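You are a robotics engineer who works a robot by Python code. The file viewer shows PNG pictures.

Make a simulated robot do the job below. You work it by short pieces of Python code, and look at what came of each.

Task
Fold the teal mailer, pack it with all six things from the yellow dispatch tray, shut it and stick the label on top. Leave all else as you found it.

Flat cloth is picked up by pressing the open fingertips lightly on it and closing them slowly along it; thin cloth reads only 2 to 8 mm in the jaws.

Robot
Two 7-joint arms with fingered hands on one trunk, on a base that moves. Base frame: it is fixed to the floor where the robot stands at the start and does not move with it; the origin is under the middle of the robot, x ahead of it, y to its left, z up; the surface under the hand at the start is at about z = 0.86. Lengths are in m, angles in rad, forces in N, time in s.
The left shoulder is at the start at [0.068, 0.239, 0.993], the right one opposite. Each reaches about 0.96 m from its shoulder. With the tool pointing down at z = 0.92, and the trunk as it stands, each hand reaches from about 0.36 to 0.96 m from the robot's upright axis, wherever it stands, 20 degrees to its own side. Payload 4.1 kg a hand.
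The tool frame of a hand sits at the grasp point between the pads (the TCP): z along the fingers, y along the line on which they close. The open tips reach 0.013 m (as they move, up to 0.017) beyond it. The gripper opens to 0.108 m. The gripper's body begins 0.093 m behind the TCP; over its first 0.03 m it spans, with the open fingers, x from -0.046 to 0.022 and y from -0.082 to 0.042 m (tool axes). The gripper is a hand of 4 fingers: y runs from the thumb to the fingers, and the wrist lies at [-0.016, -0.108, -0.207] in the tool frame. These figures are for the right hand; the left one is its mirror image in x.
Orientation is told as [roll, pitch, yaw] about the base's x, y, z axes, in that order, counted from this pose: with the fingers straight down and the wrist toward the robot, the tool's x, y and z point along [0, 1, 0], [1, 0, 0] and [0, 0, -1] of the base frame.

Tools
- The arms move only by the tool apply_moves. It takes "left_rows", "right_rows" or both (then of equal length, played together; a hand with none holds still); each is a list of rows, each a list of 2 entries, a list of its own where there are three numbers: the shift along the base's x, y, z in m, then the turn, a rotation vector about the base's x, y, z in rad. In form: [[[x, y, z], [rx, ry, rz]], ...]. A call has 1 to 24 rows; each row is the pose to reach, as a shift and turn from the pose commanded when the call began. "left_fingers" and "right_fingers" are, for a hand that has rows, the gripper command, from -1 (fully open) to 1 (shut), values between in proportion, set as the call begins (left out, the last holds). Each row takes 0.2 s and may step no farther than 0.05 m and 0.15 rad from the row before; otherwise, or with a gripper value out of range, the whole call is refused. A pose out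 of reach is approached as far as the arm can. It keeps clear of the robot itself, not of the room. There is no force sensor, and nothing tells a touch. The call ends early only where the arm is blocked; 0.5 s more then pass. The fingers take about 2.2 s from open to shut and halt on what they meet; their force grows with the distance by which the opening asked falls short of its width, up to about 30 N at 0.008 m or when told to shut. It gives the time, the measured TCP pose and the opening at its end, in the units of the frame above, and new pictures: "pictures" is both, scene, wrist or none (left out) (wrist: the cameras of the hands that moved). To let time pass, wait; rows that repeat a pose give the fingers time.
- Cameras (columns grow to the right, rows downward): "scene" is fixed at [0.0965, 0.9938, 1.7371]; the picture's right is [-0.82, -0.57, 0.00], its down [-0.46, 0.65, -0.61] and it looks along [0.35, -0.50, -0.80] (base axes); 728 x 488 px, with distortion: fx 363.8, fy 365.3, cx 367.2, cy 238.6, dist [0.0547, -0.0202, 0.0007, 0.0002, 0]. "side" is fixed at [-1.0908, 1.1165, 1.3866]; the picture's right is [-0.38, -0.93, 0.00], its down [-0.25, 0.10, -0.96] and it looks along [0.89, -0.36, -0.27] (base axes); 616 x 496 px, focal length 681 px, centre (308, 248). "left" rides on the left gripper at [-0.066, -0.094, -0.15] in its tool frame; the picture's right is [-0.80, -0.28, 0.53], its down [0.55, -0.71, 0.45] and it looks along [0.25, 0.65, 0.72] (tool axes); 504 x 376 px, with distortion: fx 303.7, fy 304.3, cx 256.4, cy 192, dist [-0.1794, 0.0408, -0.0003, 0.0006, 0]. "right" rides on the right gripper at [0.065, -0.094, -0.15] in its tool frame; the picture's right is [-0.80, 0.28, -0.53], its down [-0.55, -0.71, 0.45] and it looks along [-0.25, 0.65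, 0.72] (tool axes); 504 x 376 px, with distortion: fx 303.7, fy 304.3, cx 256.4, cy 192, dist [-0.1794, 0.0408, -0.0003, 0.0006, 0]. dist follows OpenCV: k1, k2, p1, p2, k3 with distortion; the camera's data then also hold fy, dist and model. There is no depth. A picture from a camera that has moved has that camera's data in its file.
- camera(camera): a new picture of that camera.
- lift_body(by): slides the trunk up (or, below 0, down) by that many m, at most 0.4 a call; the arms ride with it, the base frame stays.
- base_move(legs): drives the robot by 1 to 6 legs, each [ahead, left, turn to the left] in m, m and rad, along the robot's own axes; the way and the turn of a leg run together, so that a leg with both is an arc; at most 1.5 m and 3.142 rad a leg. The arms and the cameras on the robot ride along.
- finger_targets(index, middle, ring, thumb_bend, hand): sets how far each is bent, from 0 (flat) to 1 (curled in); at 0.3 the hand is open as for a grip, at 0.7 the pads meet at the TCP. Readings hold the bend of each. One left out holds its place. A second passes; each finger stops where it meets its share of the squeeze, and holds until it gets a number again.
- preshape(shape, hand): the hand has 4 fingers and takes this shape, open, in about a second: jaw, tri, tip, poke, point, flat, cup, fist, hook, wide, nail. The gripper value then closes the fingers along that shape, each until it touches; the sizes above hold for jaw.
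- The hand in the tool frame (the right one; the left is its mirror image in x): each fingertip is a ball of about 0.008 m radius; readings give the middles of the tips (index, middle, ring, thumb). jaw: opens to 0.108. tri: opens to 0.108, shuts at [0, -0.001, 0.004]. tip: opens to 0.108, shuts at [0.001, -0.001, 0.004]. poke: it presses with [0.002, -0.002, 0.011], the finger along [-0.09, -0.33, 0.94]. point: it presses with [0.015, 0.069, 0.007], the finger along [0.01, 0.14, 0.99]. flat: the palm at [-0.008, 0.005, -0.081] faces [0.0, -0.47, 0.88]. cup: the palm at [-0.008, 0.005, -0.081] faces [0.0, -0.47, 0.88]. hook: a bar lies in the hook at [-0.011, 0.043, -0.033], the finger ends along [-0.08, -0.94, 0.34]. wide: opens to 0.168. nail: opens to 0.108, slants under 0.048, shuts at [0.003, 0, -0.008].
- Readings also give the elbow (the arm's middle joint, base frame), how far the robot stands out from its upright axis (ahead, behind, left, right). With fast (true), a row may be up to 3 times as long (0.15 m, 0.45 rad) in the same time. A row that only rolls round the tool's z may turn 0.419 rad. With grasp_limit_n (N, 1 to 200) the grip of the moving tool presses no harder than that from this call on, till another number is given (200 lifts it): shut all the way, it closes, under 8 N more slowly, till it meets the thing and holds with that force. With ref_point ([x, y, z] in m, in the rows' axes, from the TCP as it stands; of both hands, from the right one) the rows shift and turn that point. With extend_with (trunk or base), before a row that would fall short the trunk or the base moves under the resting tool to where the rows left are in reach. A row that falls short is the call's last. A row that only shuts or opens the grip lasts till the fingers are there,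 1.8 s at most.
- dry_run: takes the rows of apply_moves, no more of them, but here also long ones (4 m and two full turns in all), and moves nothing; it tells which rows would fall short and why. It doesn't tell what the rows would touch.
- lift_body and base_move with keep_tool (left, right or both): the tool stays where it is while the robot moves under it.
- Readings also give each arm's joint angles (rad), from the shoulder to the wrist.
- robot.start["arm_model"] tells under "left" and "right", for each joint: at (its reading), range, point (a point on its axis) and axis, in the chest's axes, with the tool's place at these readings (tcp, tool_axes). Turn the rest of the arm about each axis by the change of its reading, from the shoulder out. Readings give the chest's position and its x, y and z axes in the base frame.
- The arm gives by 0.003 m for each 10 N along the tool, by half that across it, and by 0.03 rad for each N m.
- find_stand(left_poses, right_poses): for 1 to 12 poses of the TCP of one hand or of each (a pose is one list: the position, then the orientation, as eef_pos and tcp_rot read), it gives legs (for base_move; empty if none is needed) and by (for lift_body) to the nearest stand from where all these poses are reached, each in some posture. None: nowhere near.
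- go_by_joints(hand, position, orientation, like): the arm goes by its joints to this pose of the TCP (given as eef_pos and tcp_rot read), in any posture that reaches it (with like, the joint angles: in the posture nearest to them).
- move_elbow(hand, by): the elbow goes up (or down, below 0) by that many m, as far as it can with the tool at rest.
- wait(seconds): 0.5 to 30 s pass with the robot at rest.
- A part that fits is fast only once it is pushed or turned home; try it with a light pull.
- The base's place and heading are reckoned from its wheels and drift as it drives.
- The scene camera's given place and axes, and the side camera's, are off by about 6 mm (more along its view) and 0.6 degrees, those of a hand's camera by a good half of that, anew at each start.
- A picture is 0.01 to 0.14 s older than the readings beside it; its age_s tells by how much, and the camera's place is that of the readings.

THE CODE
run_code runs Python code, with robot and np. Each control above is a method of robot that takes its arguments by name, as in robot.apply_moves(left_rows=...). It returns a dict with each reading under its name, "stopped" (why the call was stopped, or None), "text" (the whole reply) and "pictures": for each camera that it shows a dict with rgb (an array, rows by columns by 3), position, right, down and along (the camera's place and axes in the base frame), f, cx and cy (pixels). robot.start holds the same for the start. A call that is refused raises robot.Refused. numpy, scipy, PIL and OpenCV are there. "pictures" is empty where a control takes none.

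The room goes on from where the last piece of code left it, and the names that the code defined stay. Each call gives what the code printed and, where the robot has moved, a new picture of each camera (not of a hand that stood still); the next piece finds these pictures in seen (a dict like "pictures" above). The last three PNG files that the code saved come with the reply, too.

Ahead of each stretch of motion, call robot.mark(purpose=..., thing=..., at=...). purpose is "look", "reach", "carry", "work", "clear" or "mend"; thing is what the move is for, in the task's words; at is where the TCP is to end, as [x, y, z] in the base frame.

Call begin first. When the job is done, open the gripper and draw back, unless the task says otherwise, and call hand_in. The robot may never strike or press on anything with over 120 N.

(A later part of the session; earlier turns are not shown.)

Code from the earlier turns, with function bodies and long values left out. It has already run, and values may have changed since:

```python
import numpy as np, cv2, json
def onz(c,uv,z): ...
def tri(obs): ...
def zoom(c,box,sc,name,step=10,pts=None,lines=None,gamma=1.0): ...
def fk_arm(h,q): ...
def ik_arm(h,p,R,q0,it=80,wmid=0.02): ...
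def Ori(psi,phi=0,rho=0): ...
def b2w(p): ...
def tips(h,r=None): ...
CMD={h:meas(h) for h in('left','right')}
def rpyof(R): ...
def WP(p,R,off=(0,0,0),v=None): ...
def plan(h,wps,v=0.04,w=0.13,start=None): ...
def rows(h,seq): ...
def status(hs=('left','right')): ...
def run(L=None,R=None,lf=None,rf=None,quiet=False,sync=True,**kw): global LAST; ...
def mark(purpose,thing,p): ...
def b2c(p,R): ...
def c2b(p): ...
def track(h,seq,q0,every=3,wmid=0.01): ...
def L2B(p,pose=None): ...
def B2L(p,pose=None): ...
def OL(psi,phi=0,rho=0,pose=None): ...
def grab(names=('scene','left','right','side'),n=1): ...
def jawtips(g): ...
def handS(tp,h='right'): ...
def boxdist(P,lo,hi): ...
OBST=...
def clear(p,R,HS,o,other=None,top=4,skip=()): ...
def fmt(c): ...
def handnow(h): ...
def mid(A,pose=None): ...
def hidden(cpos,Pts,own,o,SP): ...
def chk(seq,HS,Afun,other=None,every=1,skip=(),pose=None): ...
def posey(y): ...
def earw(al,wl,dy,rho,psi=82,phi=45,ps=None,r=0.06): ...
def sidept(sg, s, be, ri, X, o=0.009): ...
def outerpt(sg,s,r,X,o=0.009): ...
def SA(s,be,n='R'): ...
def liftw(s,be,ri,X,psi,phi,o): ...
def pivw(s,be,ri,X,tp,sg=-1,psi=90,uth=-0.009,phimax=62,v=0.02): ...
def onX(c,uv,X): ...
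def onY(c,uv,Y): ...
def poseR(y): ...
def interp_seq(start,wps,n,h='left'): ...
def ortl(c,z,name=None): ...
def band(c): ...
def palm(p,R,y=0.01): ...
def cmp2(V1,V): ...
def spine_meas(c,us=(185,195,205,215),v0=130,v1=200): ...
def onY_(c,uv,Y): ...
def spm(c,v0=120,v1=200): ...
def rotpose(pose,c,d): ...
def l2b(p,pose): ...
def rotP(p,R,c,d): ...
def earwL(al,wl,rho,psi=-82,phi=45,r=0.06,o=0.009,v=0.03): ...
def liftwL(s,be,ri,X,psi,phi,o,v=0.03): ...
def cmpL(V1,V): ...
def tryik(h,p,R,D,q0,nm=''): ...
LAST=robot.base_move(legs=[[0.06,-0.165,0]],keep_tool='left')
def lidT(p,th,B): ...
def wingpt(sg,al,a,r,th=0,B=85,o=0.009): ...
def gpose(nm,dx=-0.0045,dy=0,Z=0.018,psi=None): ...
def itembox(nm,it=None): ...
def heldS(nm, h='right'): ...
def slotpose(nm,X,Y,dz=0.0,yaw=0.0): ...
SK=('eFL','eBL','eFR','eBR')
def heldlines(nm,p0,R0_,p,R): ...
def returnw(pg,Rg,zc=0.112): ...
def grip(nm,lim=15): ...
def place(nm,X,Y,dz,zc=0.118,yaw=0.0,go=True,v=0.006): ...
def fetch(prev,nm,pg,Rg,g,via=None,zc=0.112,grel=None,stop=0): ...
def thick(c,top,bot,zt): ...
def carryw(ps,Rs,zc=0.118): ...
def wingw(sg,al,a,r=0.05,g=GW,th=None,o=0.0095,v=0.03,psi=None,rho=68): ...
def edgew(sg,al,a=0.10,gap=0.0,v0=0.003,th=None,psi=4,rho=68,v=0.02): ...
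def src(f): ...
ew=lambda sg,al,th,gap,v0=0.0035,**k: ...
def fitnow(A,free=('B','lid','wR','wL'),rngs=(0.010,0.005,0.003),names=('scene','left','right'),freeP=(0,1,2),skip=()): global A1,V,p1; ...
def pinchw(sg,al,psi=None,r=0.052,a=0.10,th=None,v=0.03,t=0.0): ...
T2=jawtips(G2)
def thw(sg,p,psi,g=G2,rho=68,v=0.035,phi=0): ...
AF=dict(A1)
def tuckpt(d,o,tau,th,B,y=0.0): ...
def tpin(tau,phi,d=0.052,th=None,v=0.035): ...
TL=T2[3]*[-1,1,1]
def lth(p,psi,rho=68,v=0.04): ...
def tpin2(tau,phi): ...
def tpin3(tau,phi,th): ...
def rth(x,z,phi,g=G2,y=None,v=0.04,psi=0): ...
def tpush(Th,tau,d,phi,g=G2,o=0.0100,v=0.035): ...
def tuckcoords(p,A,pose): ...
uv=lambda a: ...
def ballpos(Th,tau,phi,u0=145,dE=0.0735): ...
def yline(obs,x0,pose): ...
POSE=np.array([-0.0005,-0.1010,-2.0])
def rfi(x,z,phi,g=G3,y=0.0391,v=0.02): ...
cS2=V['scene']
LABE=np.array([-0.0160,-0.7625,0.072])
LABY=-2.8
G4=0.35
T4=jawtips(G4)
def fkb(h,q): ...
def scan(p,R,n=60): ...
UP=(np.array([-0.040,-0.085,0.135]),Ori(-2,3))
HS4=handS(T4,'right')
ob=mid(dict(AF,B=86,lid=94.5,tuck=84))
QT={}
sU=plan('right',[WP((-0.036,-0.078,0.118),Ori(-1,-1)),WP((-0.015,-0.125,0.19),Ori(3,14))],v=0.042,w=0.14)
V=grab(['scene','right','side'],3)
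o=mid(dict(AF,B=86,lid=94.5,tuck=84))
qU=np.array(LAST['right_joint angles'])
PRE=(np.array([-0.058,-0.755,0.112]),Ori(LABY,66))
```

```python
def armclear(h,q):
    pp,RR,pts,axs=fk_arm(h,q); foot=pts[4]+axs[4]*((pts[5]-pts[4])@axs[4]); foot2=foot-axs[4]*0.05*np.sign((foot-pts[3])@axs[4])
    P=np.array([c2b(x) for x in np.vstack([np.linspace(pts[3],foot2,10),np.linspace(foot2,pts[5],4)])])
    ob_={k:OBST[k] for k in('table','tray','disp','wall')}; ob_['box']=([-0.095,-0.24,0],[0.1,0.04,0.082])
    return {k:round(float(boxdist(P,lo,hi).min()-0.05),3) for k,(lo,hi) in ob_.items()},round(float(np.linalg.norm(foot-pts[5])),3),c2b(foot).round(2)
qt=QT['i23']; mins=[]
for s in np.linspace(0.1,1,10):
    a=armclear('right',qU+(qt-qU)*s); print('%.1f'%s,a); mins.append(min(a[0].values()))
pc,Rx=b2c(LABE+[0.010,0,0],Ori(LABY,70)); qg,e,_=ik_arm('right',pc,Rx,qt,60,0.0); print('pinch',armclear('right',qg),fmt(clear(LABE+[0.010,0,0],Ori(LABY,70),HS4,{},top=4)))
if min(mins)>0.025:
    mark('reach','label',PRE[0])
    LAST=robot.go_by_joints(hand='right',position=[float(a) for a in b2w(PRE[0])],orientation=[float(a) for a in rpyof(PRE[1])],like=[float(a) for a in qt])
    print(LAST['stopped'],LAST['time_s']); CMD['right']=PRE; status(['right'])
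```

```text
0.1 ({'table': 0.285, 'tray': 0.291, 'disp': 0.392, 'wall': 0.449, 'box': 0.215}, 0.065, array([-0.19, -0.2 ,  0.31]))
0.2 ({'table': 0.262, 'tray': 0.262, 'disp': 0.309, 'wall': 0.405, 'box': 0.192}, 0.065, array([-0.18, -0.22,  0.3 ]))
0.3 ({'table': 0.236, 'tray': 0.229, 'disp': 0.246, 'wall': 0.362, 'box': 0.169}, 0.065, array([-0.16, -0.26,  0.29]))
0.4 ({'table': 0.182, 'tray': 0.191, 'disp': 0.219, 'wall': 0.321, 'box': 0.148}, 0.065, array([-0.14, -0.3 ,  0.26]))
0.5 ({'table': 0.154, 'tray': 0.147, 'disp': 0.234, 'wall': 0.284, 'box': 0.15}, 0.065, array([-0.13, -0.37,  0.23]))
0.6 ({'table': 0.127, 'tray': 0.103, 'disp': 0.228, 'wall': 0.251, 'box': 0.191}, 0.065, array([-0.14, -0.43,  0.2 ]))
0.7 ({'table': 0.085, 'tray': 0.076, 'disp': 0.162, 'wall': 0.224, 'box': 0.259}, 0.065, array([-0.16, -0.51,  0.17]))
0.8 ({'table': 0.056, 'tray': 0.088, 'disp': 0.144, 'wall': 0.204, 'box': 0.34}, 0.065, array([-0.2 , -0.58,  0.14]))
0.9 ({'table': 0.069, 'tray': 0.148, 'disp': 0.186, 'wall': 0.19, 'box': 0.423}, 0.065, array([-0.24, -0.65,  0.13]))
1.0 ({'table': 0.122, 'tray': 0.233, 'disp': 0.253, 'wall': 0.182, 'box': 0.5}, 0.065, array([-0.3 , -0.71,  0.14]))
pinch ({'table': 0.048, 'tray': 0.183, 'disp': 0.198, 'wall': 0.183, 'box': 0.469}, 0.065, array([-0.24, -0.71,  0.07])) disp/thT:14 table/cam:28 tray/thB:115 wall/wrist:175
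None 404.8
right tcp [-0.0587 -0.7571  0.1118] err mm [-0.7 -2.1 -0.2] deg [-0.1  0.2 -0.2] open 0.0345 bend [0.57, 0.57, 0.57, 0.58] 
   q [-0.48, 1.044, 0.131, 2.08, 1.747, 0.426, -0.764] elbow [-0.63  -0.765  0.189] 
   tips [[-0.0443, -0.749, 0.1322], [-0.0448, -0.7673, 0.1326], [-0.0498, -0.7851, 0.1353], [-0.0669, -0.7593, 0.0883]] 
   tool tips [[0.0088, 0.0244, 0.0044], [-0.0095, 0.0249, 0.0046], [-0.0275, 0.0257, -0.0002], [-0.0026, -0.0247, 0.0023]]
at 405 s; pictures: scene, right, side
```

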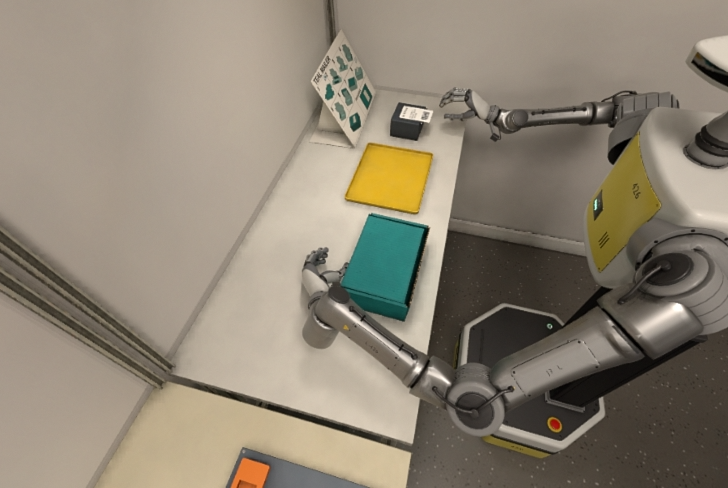

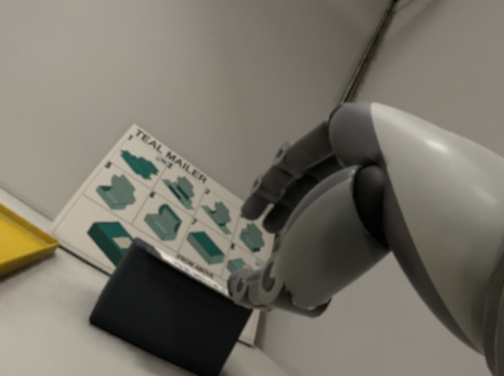

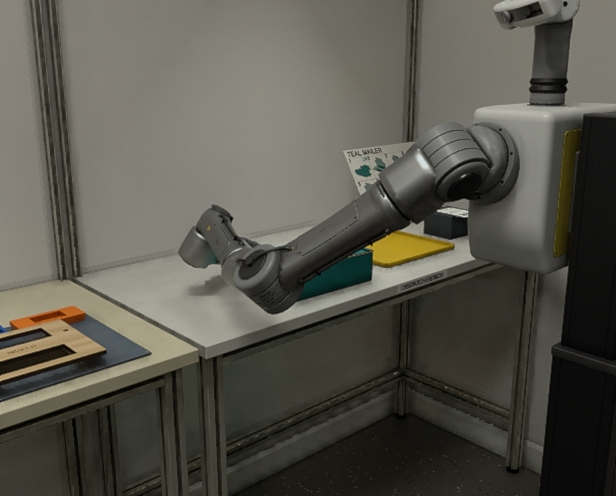

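```python
V=grab(['scene','right'],4); cR=V['right']; print(cR['position'])
C=np.array([onz(cS2,p,0.072) for p in((403.3,104.8),(433,109.8),(428.8,122.4),(398.6,117.0))]); print(C.round(4))
zoom(cR,(110,215,270,325),7,'a.png',10,gamma=0.6)
zoom(cR,(80,200,290,376),5,'b.png',10,gamma=0.6,lines=[np.vstack([C,C[:1]]),[[0.0172,-0.7031,0],[0.0172,-0.7031,0.07],[0.0125,-0.82,0.07],[0.0125,-0.82,0]]])
zoom(V['scene'],(385,75,505,150),9,'c.png',10,gamma=0.9,pts=list(tips('right')))
```

```text
[-0.2277 -0.6851  0.0833]
[[ 0.0982 -0.8073  0.072 ]
 [-0.0174 -0.8019  0.072 ]
 [-0.0147 -0.7205  0.072 ]
 [ 0.0995 -0.7264  0.072 ]]
at 405 s; pictures: a.png, b.png, c.png
```

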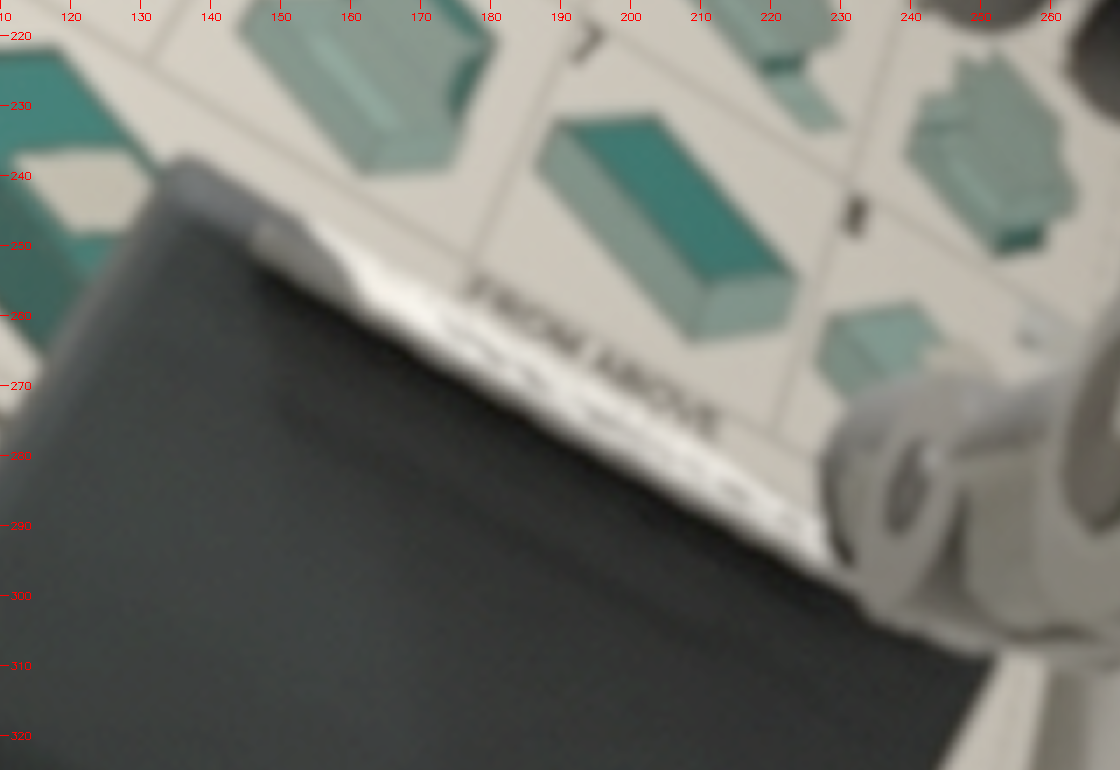

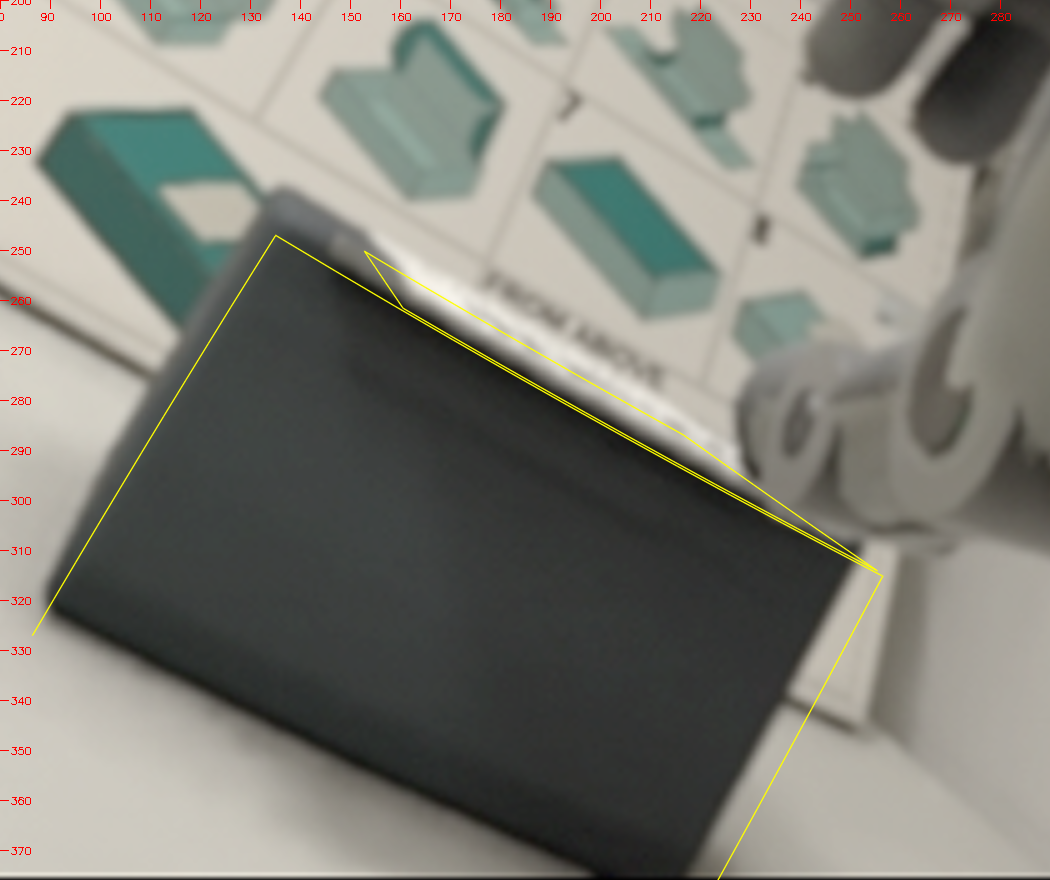

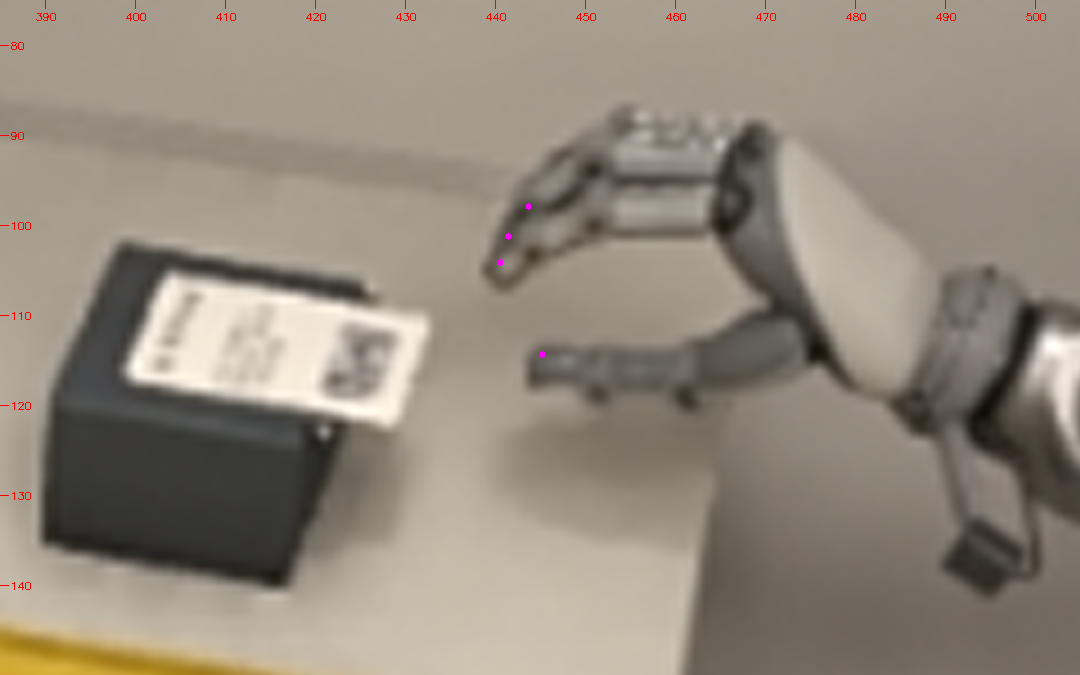

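```python
LABE=np.array([-0.0165,-0.761,0.074]); G5=0.55
GP=(np.array([-0.0050,-0.7615,0.0755]),Ori(LABY,72))
sM=plan('right',[WP((-0.047,-0.7595,0.088),Ori(LABY,70)),WP((-0.028,-0.7605,0.077),Ori(LABY,72)),WP(*GP,v=0.013)],v=0.03); print(len(sM))
for p,R in sM: print(p.round(3),fmt(clear(p,R,handS(jawtips(G5),'right'),{'label':C+[0,0,0.002]},top=4)))
mark('reach','label',GP[0])
run(R=sM,rf=G5,grasp_limit_n=14)
V=grab(['scene','right'],2)
zoom(V['right'],(100,150,340,376),4.5,'a.png',10,gamma=0.6,pts=list(tips('right')))
zoom(V['scene'],(385,75,505,150),9,'b.png',10,gamma=0.9)
```

```text
4
[-0.047 -0.76   0.088] label/thT:27 disp/idxT:49 table/thT:60 tray/thP:126
[-0.028 -0.76   0.077] label/idxT:12 disp/idxT:28 table/cam:42 tray/thB:119
[-0.016 -0.761  0.076] label/thT:10 disp/idxT:19 table/cam:32 tray/thB:116
[-0.005 -0.762  0.076] label/thD:8 disp/thT:11 table/cam:24 tray/thB:114
t 406.7
right tcp [-0.0043 -0.7614  0.0757] err mm [0.7 0.1 0.2] deg [ 0.2  0.1 -0.1] open 0.0249 bend [0.61, 0.61, 0.61, 0.61] 
   q [-0.253, 0.946, -0.077, 1.84, 1.363, 0.531, -0.489] elbow [-0.568 -0.746  0.136] 
   tips [[0.0064, -0.7537, 0.0938], [0.005, -0.7724, 0.092], [0.0014, -0.7899, 0.0949], [-0.0081, -0.7614, 0.0549]] 
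   tool tips [[0.0083, 0.0204, 0.0041], [-0.0105, 0.0186, 0.0043], [-0.0281, 0.0206, 0.0008], [-0.0003, -0.021, 0.0028]]
at 407 s; pictures: scene, right, side, a.png, b.png
```

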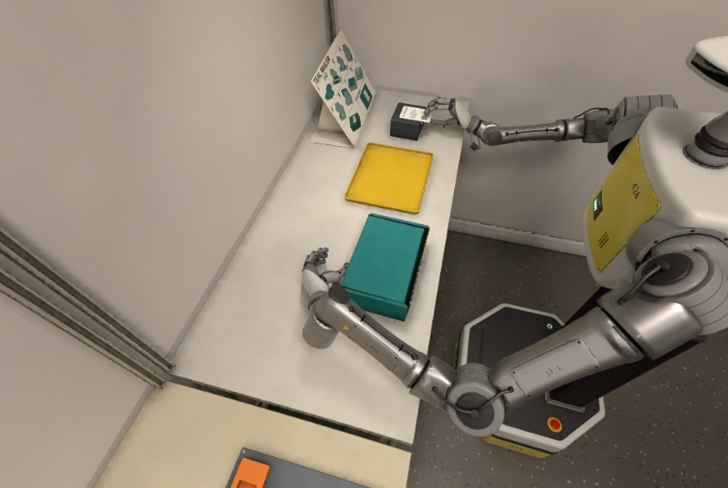

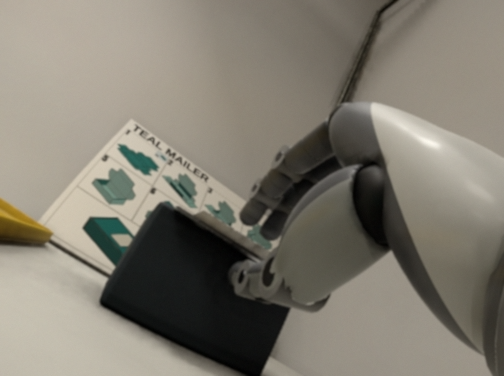

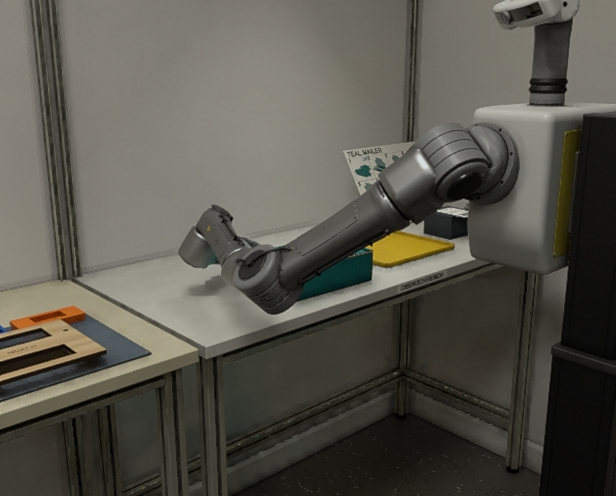

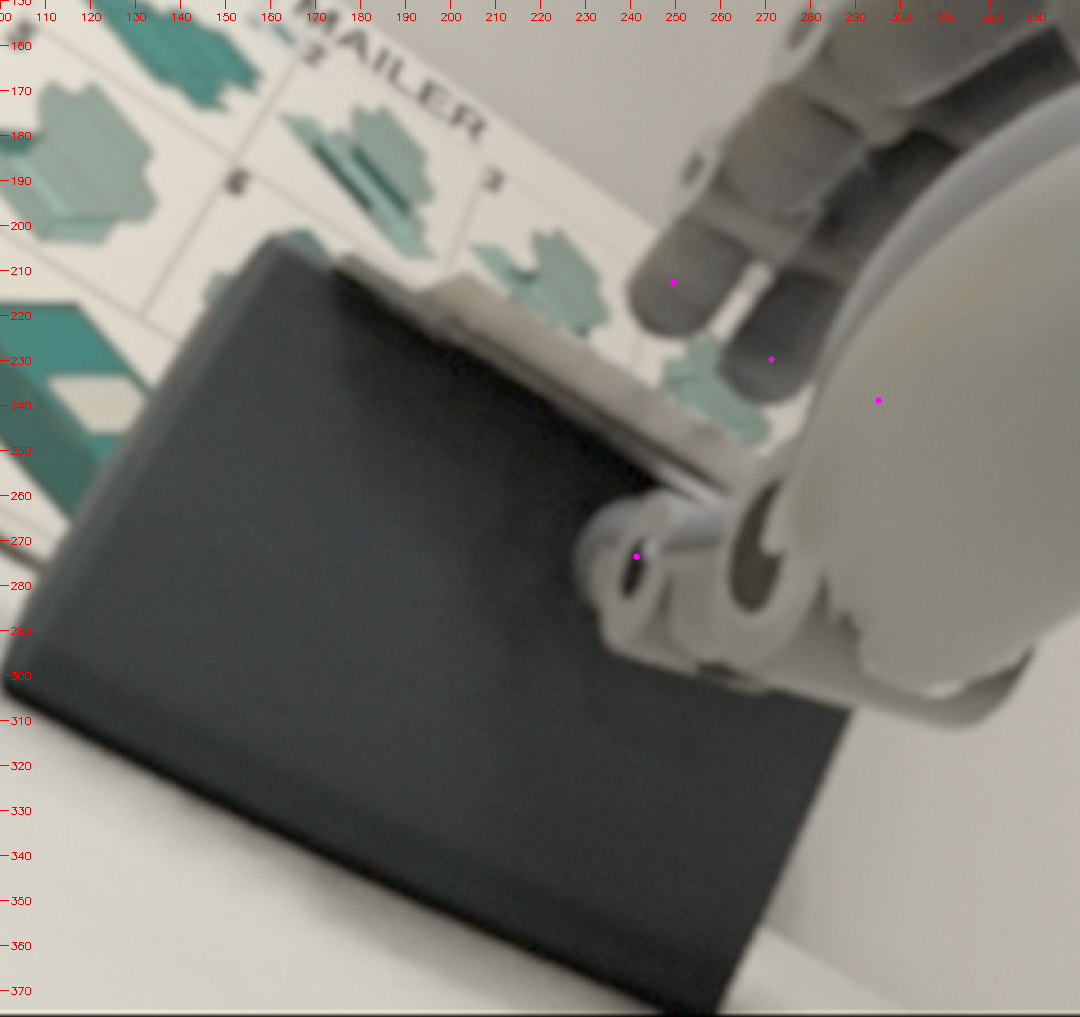

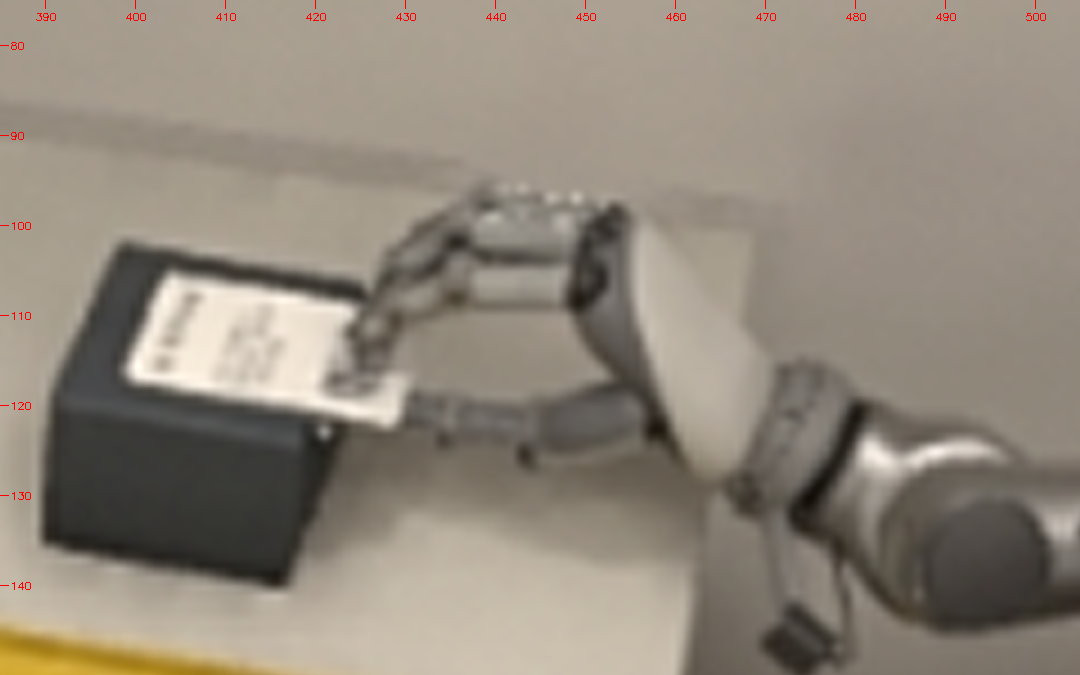

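```python
print(tri([(cR,(161.5,258.3)),(V['right'],(203.5,210.5)),(cS2,(428.8,122.4))]))
LAST=robot.finger_targets(index=0.76,middle=0.76,thumb_bend=0.76,hand='right')
print(LAST['stopped'],LAST['time_s']); status(['right'])
V=grab(['scene','right'],2)
zoom(V['right'],(100,150,340,376),4.5,'a.png',10,gamma=0.6,pts=list(tips('right')))
zoom(V['scene'],(385,75,505,150),9,'b.png',10,gamma=0.9)
```

```text
(array([-0.0146, -0.7209,  0.0729]), [array([0.1, 2.3]), array([-1.8, -2.1]), array([ 0. , -0.3])])
None 408.0
right tcp [-0.0044 -0.7614  0.0758] err mm [0.6 0.1 0.3] deg [ 0.1  0.1 -0.1] open 0.0 bend [0.71, 0.71, 0.61, 0.72] 
   q [-0.253, 0.948, -0.077, 1.838, 1.36, 0.532, -0.487] elbow [-0.568 -0.746  0.133] 
   tips [[-0.0002, -0.7532, 0.0841], [-0.0024, -0.7712, 0.0836], [0.0013, -0.7899, 0.0951], [-0.0042, -0.7595, 0.0722]] 
   tool tips [[0.0085, 0.0091, 0.001], [-0.0096, 0.0082, 0.0], [-0.0281, 0.0206, 0.0008], [0.0019, -0.0034, 0.0012]]
at 408 s; pictures: scene, right, side, a.png, b.png
```

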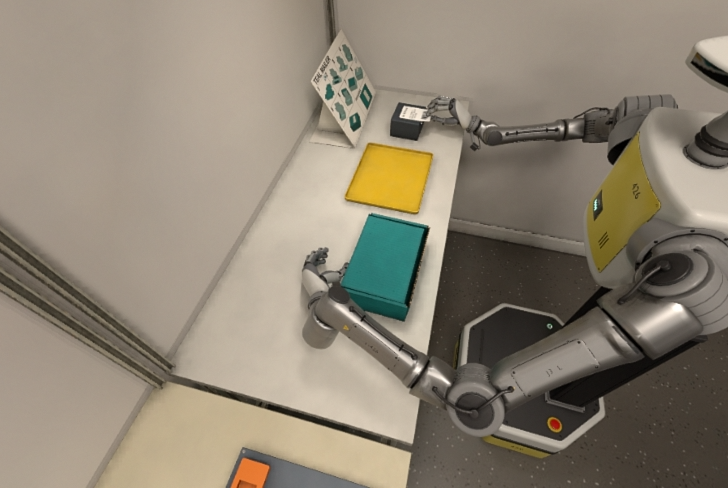

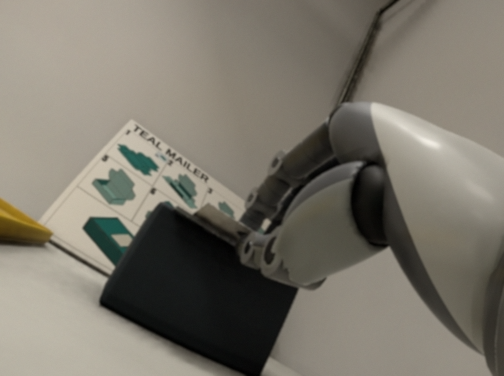

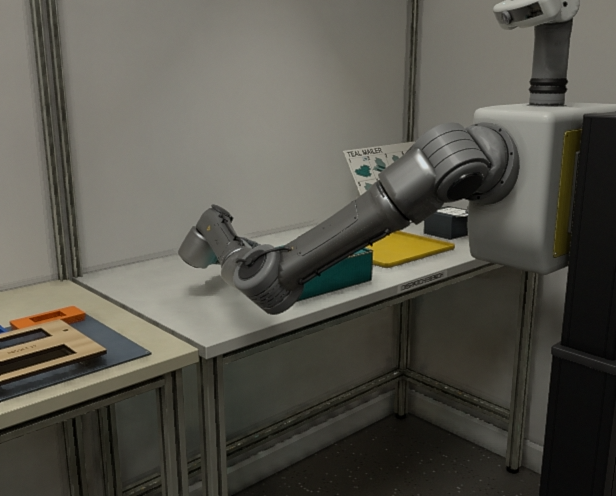

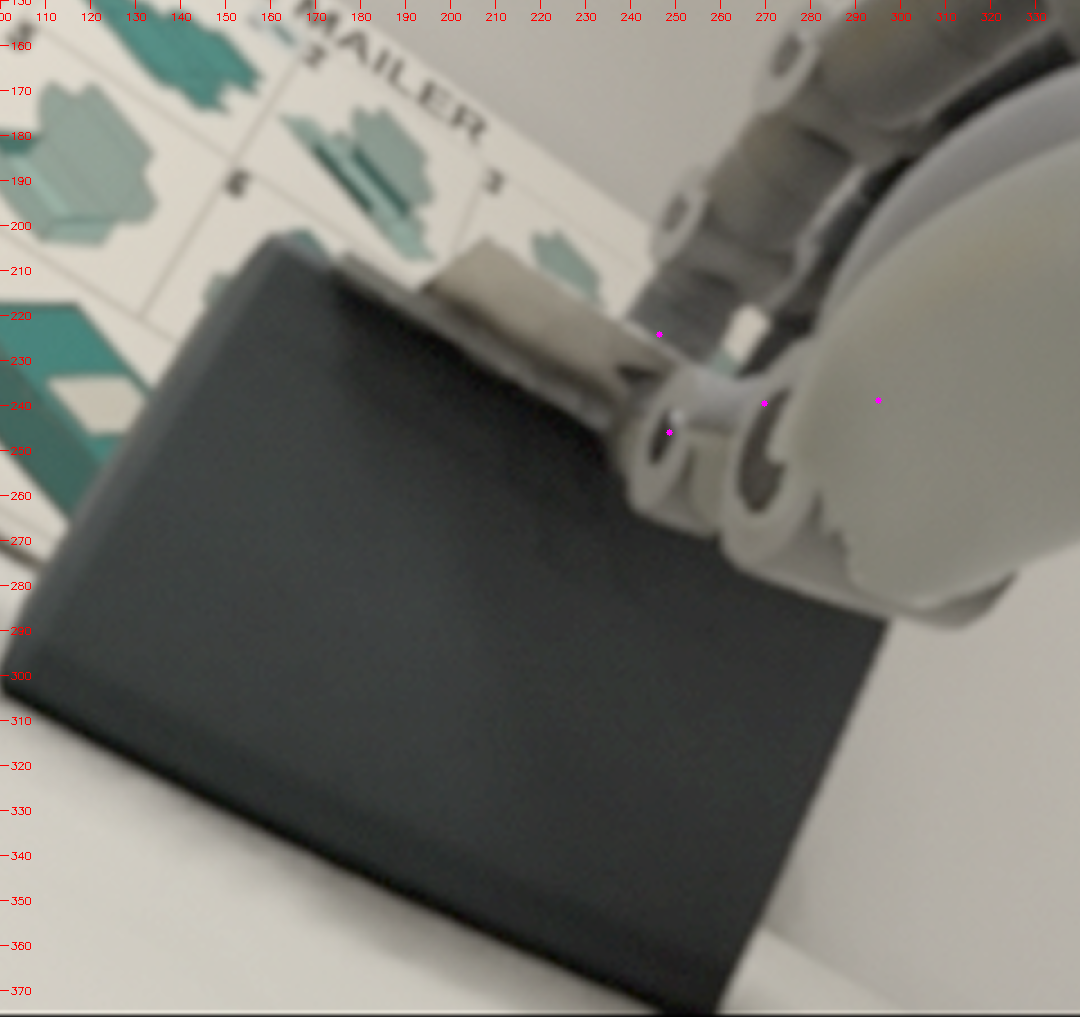

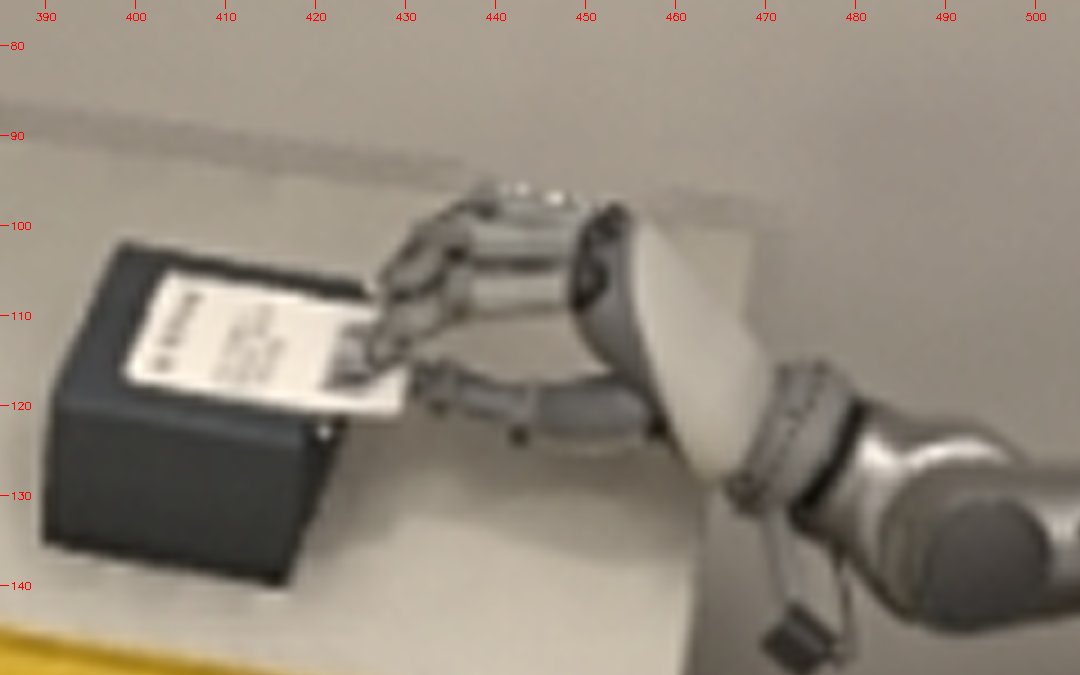

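```python
PO=np.array([0.0005,0.0025,0.001])
p0=CMD['right'][0]+CMD['right'][1]@PO
sN=plan('right',[WP(p0+[dx,dx*np.tan(np.radians(LABY)),dz],Ori(LABY,ph),PO,v=0.02) for dx,dz,ph in((0.0015,0.008,70),(0.004,0.018,67),(0.007,0.030,64),(0.0105,0.042,62),(0.014,0.054,62))]); print(len(sN))
mark('carry','label',L2B((-0.045,0,0.10)))
run(R=sN)
V=grab(['scene','right','side'],2)
zoom(V['right'],(100,150,340,376),4.5,'a.png',10,gamma=0.6)
zoom(V['scene'],(385,70,505,150),9,'b.png',10,gamma=0.9)
zoom(V['side'],(405,175,485,245),12,'c.png',5,gamma=0.8)
```

```text
5
t 409.5
right tcp [ 0.01   -0.7623  0.1316] err mm [ 1.3 -0.2  1.8] deg [ 0.2 -0.   0. ] open 0.0 bend [0.71, 0.71, 0.61, 0.72] 
   q [-0.284, 1.169, 0.086, 1.977, 2.154, 0.363, -1.025] elbow [-0.559 -0.788  0.211] 
   tips [[0.016, -0.7549, 0.1397], [0.0135, -0.7719, 0.138], [0.019, -0.791, 0.1493], [0.0093, -0.7601, 0.1289]] 
   tool tips [[0.0077, 0.0098, 0.0012], [-0.0094, 0.0076, 0.0005], [-0.0281, 0.0206, 0.0008], [0.0022, -0.0027, 0.0006]]
at 409 s; pictures: scene, right, side, a.png, b.png, c.png
```

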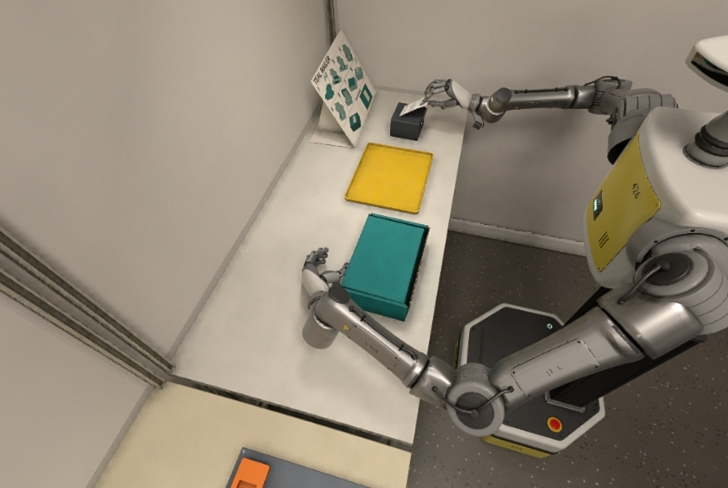

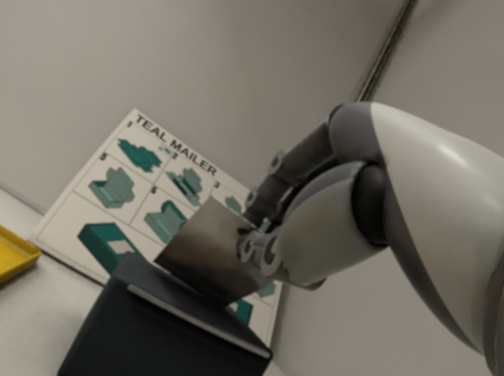

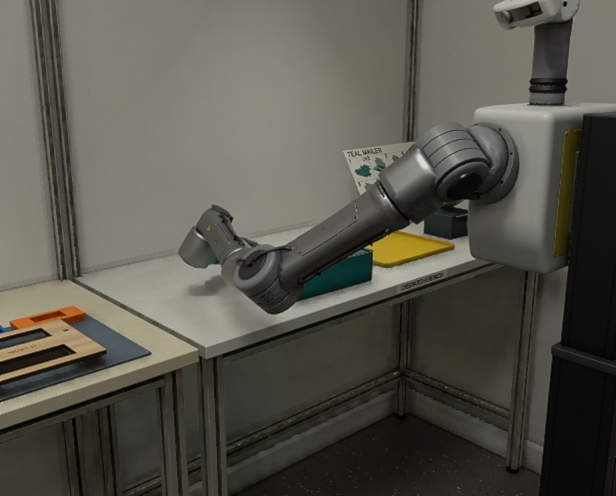

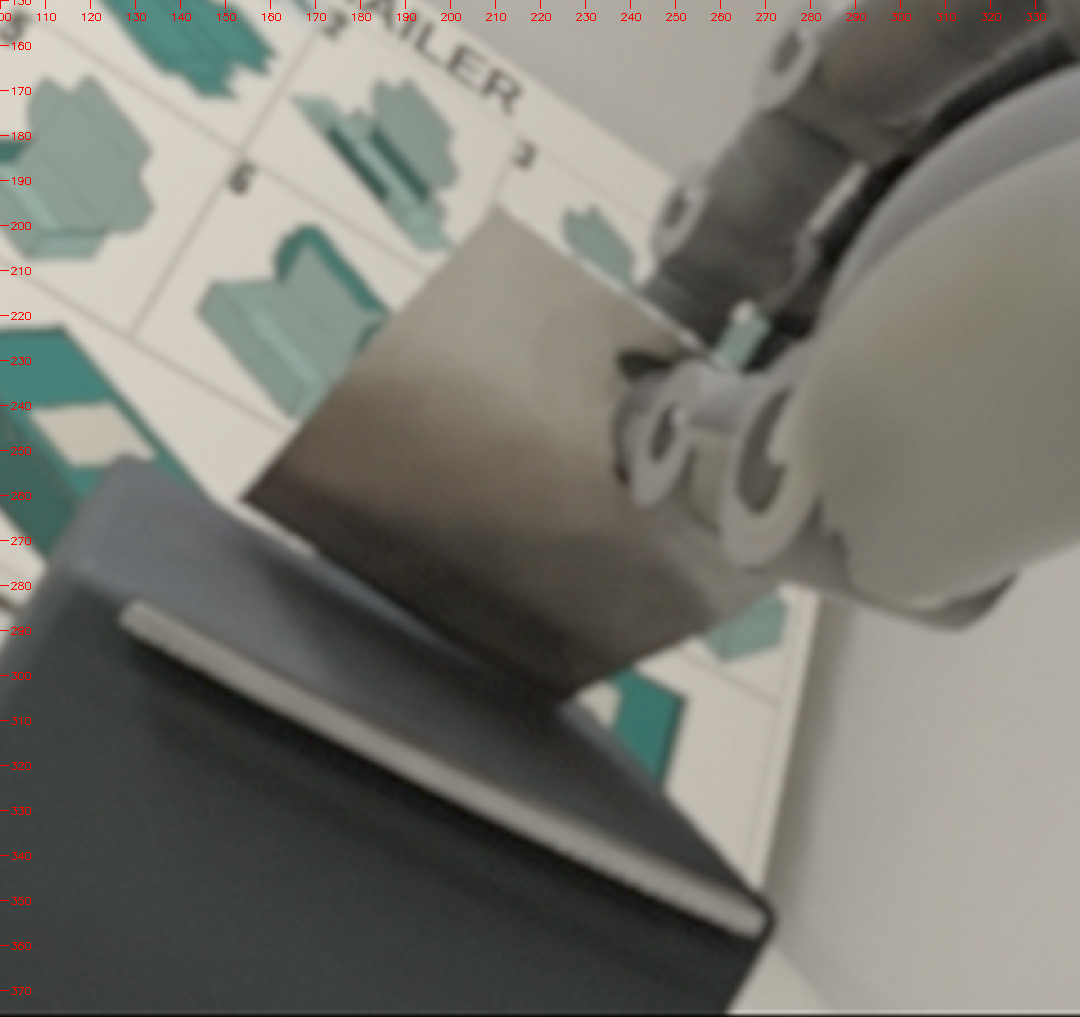

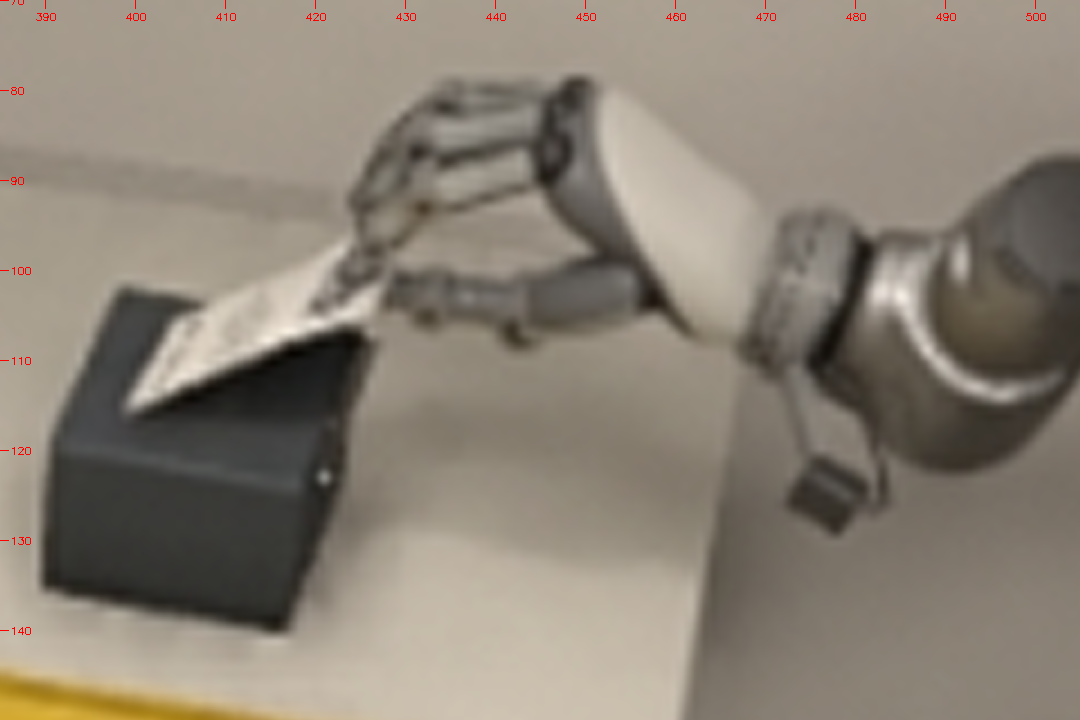

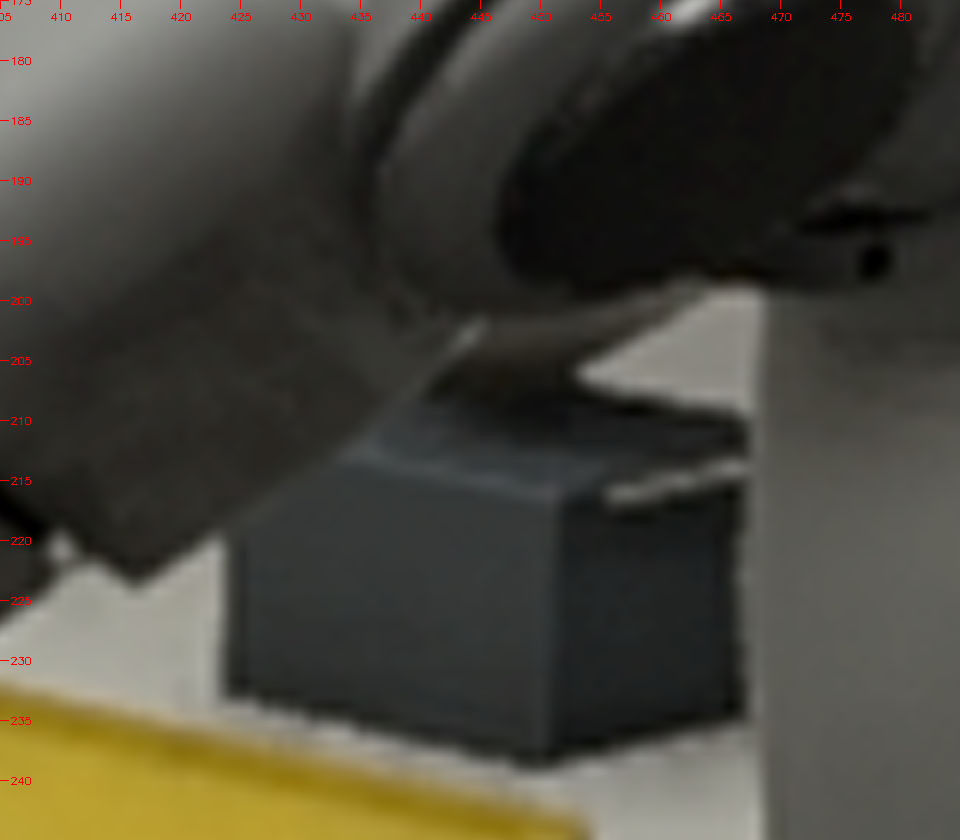

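```python
YB=POSE[2]
wR_=[WP((0.012,-0.752,0.160),Ori(LABY,67),v=0.03),WP((0.018,-0.66,0.172),Ori(0,72),v=0.035),WP((0.022,-0.45,0.172),Ori(2,72)),WP((0.0,-0.25,0.168),Ori(0,70)),WP((-0.022,-0.135,0.158),Ori(YB,67),v=0.035),WP(L2B((-0.027,0.0,0.148)),Ori(YB,66),v=0.02)]
sP=plan('right',wR_,v=0.045); print(len(sP))
qP=track('right',sP,LAST['right_joint angles'],every=3,wmid=0.0)
def lth2(p,psi,phi,rho,v=0.035): return WP(L2B(p),OL(psi,phi,-rho),TL,v=v)
sQ=plan('left',[lth2((0.120,0.042,0.065),-17,2,65),lth2((0.120,0.040,0.105),-22,9,50),lth2((0.092,0.025,0.125),-32,20,25)],w=0.13); print(len(sQ))
qQ=track('left',sQ,LAST['left_joint angles'],every=2,wmid=0.0)
HSL=handS(T2,'left'); tpR=np.array(LAST['right_fingertips']); HSR=handS(tpR,'right')
endR=(sP[-1][0]+HSR[0]@sP[-1][1].T,HSR[1])
for p,R in sQ: print(B2L(p+R@TL).round(3),fmt(clear(p,R,HSL,ob,other=endR,top=4,skip=SK)))
w=lth2((0.056,0.0,0.088),-32,20,25); pL=w[0]-w[1]@w[2]; print('press',fmt(clear(pL,w[1],HSL,ob,other=endR,top=6,skip=SK)),[B2L(pL+w[1]@(t*[-1,1,1])).round(3).tolist() for t in T2])
sQ2=[CMD['left']]*(len(sP)-len(sQ)-2)+sQ+[sQ[-1]]*2
r=robot.dry_run(right_rows=rows('right',sP),left_rows=rows('left',sQ2)); print(r['text'][:400])
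```

```text
21
0 e0.000 [-0.26  1.15  0.08  1.99  2.14  0.38 -1.04] mg 0.52 elb [-0.56 -0.79  0.2 ] wr [-0.22 -0.76  0.14]
3 e0.000 [-0.2   1.09  0.02  2.11  2.12  0.47 -1.13] mg 0.40 elb [-0.55 -0.78  0.18] wr [-0.22 -0.7   0.14]
6 e0.000 [-0.06  1.03 -0.18  2.27  2.25  0.65 -1.41] mg 0.25 elb [-0.51 -0.77  0.16] wr [-0.21 -0.6   0.13]
9 e0.000 [ 0.13  0.86 -0.41  2.36  2.32  0.82 -1.72] mg 0.15 elb [-0.44 -0.72  0.11] wr [-0.21 -0.47  0.13]
12 e0.000 [ 0.25  0.59 -0.62  2.38  2.26  1.   -2.  ] mg 0.13 elb [-0.4  -0.63  0.05] wr [-0.22 -0.35  0.14]
15 e0.000 [ 0.32  0.3  -0.79  2.3   2.11  1.11 -2.16] mg 0.21 elb [-0.37 -0.53  0.01] wr [-0.24 -0.24  0.14]
18 e0.000 [ 0.34  0.08 -0.9   2.17  1.97  1.19 -2.22] mg 0.35 elb [-0.37 -0.44  0.  ] wr [-0.26 -0.14  0.14]
20 e0.000 [ 0.35  0.   -0.95  2.09  1.92  1.21 -2.21] mg 0.40 elb [-0.37 -0.41  0.  ] wr [-0.26 -0.11  0.13]
8
0 e0.000 [ 0.77  0.59 -0.41  1.2   1.84 -1.    0.16] mg 0.99 elb [-0.23  0.2   0.16] wr [0.11 0.15 0.14]
2 e0.000 [ 0.8   0.65 -0.46  1.34  1.74 -0.96  0.18] mg 1.05 elb [-0.22  0.22  0.17] wr [0.11 0.13 0.19]
4 e0.000 [ 0.8   0.71 -0.51  1.51  1.6  -0.91  0.22] mg 1.01 elb [-0.23  0.24  0.19] wr [0.09 0.11 0.23]
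6 e0.000 [ 0.78  0.76 -0.57  1.7   1.4  -0.85  0.27] mg 0.81 elb [-0.24  0.25  0.19] wr [0.06 0.09 0.26]
7 e0.000 [ 0.78  0.78 -0.6   1.78  1.28 -0.83  0.3 ] mg 0.73 elb [-0.24  0.26  0.19] wr [0.04 0.08 0.27]
[0.12  0.042 0.065] B/thT:22 lid/thP:23 table/ringT:39 wL/thB:44
[0.12  0.041 0.078] B/thT:22 lid/thT:22 wL/thB:52 table/ringT:57
[0.12  0.041 0.092] B/thT:24 lid/thT:24 wL/thB:63 iL/thB:69
[0.12  0.04  0.105] B/thT:31 lid/thT:31 wL/thP:74 iL/thP:81
[0.113 0.036 0.11 ] B/thT:30 lid/thT:30 wL/thP:79 iL/thP:85
[0.106 0.032 0.115] B/thT:31 lid/thT:31 wL/thP:84 iL/thP:90
[0.099 0.029 0.12 ] B/thT:33 lid/thT:33 wL/thP:90 iL/thP:96
[0.092 0.025 0.125] B/thT:37 lid/thT:37 hand/cam:86 wL/thD:97
press lid/thT:1 B/thT:26 hand/cam:35 wR/idxT:78 base/thT:78 table/thT:80 [[0.106, -0.044, 0.116], [0.117, -0.032, 0.11], [0.128, -0.019, 0.106], [0.056, -0.0, 0.088]]
every row is in reach
left fingertips at the last pose, as now bent (base frame): [[0.517, 0.537, 1.013], [0.524, 0.554, 1.006], [0.529, 0.571, 1.002], [0.455, 0.566, 0.985]]
right fingertips at the last pose, as now bent (base frame): [[0.352, 0.514, 1.017], [0.356, 0.497, 1.015], [0.367, 0.481, 1.027], [0.349, 0.507, 1.006]]
at 409 s; pictures: scene, side
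```

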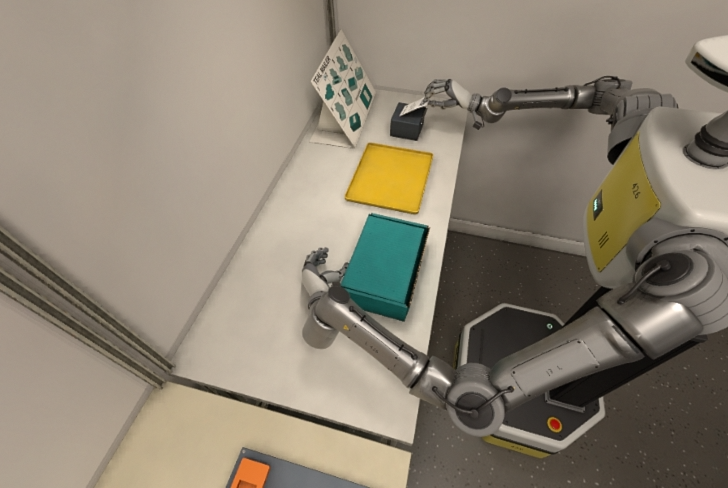

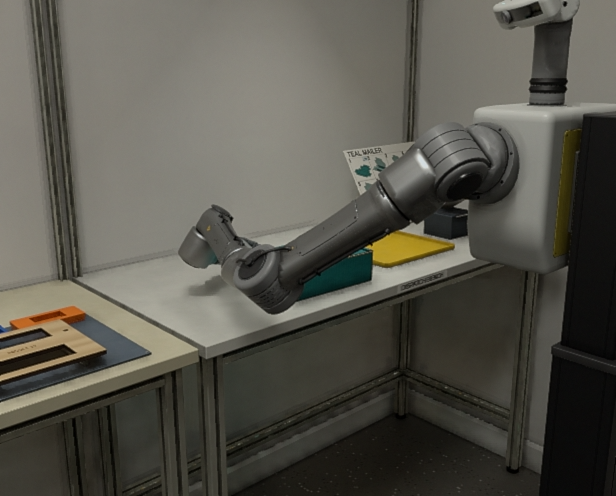

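```python
run(R=sP[:3])
V=grab(['scene','right'],2)
zoom(V['right'],(100,150,340,376),4.5,'a.png',10,gamma=0.6)
zoom(V['scene'],(385,65,505,150),9,'b.png',10,gamma=0.9)
```

```text
t 411.1
right tcp [ 0.0138 -0.7221  0.1618] err mm [-0.2 -0.8 -2.2] deg [-0.1 -0.  -0.1] open 0.0 bend [0.71, 0.71, 0.61, 0.72] 
   q [-0.257, 1.094, 0.093, 2.068, 2.101, 0.414, -1.075] elbow [-0.561 -0.779  0.185] 
   tips [[0.0188, -0.7146, 0.1705], [0.0167, -0.7316, 0.1687], [0.0211, -0.7505, 0.1807], [0.0135, -0.7199, 0.159]] 
   tool tips [[0.0077, 0.0098, 0.0012], [-0.0094, 0.0076, 0.0005], [-0.0281, 0.0206, 0.0008], [0.0022, -0.0027, 0.0006]]
at 411 s; pictures: scene, right, side, a.png, b.png
```

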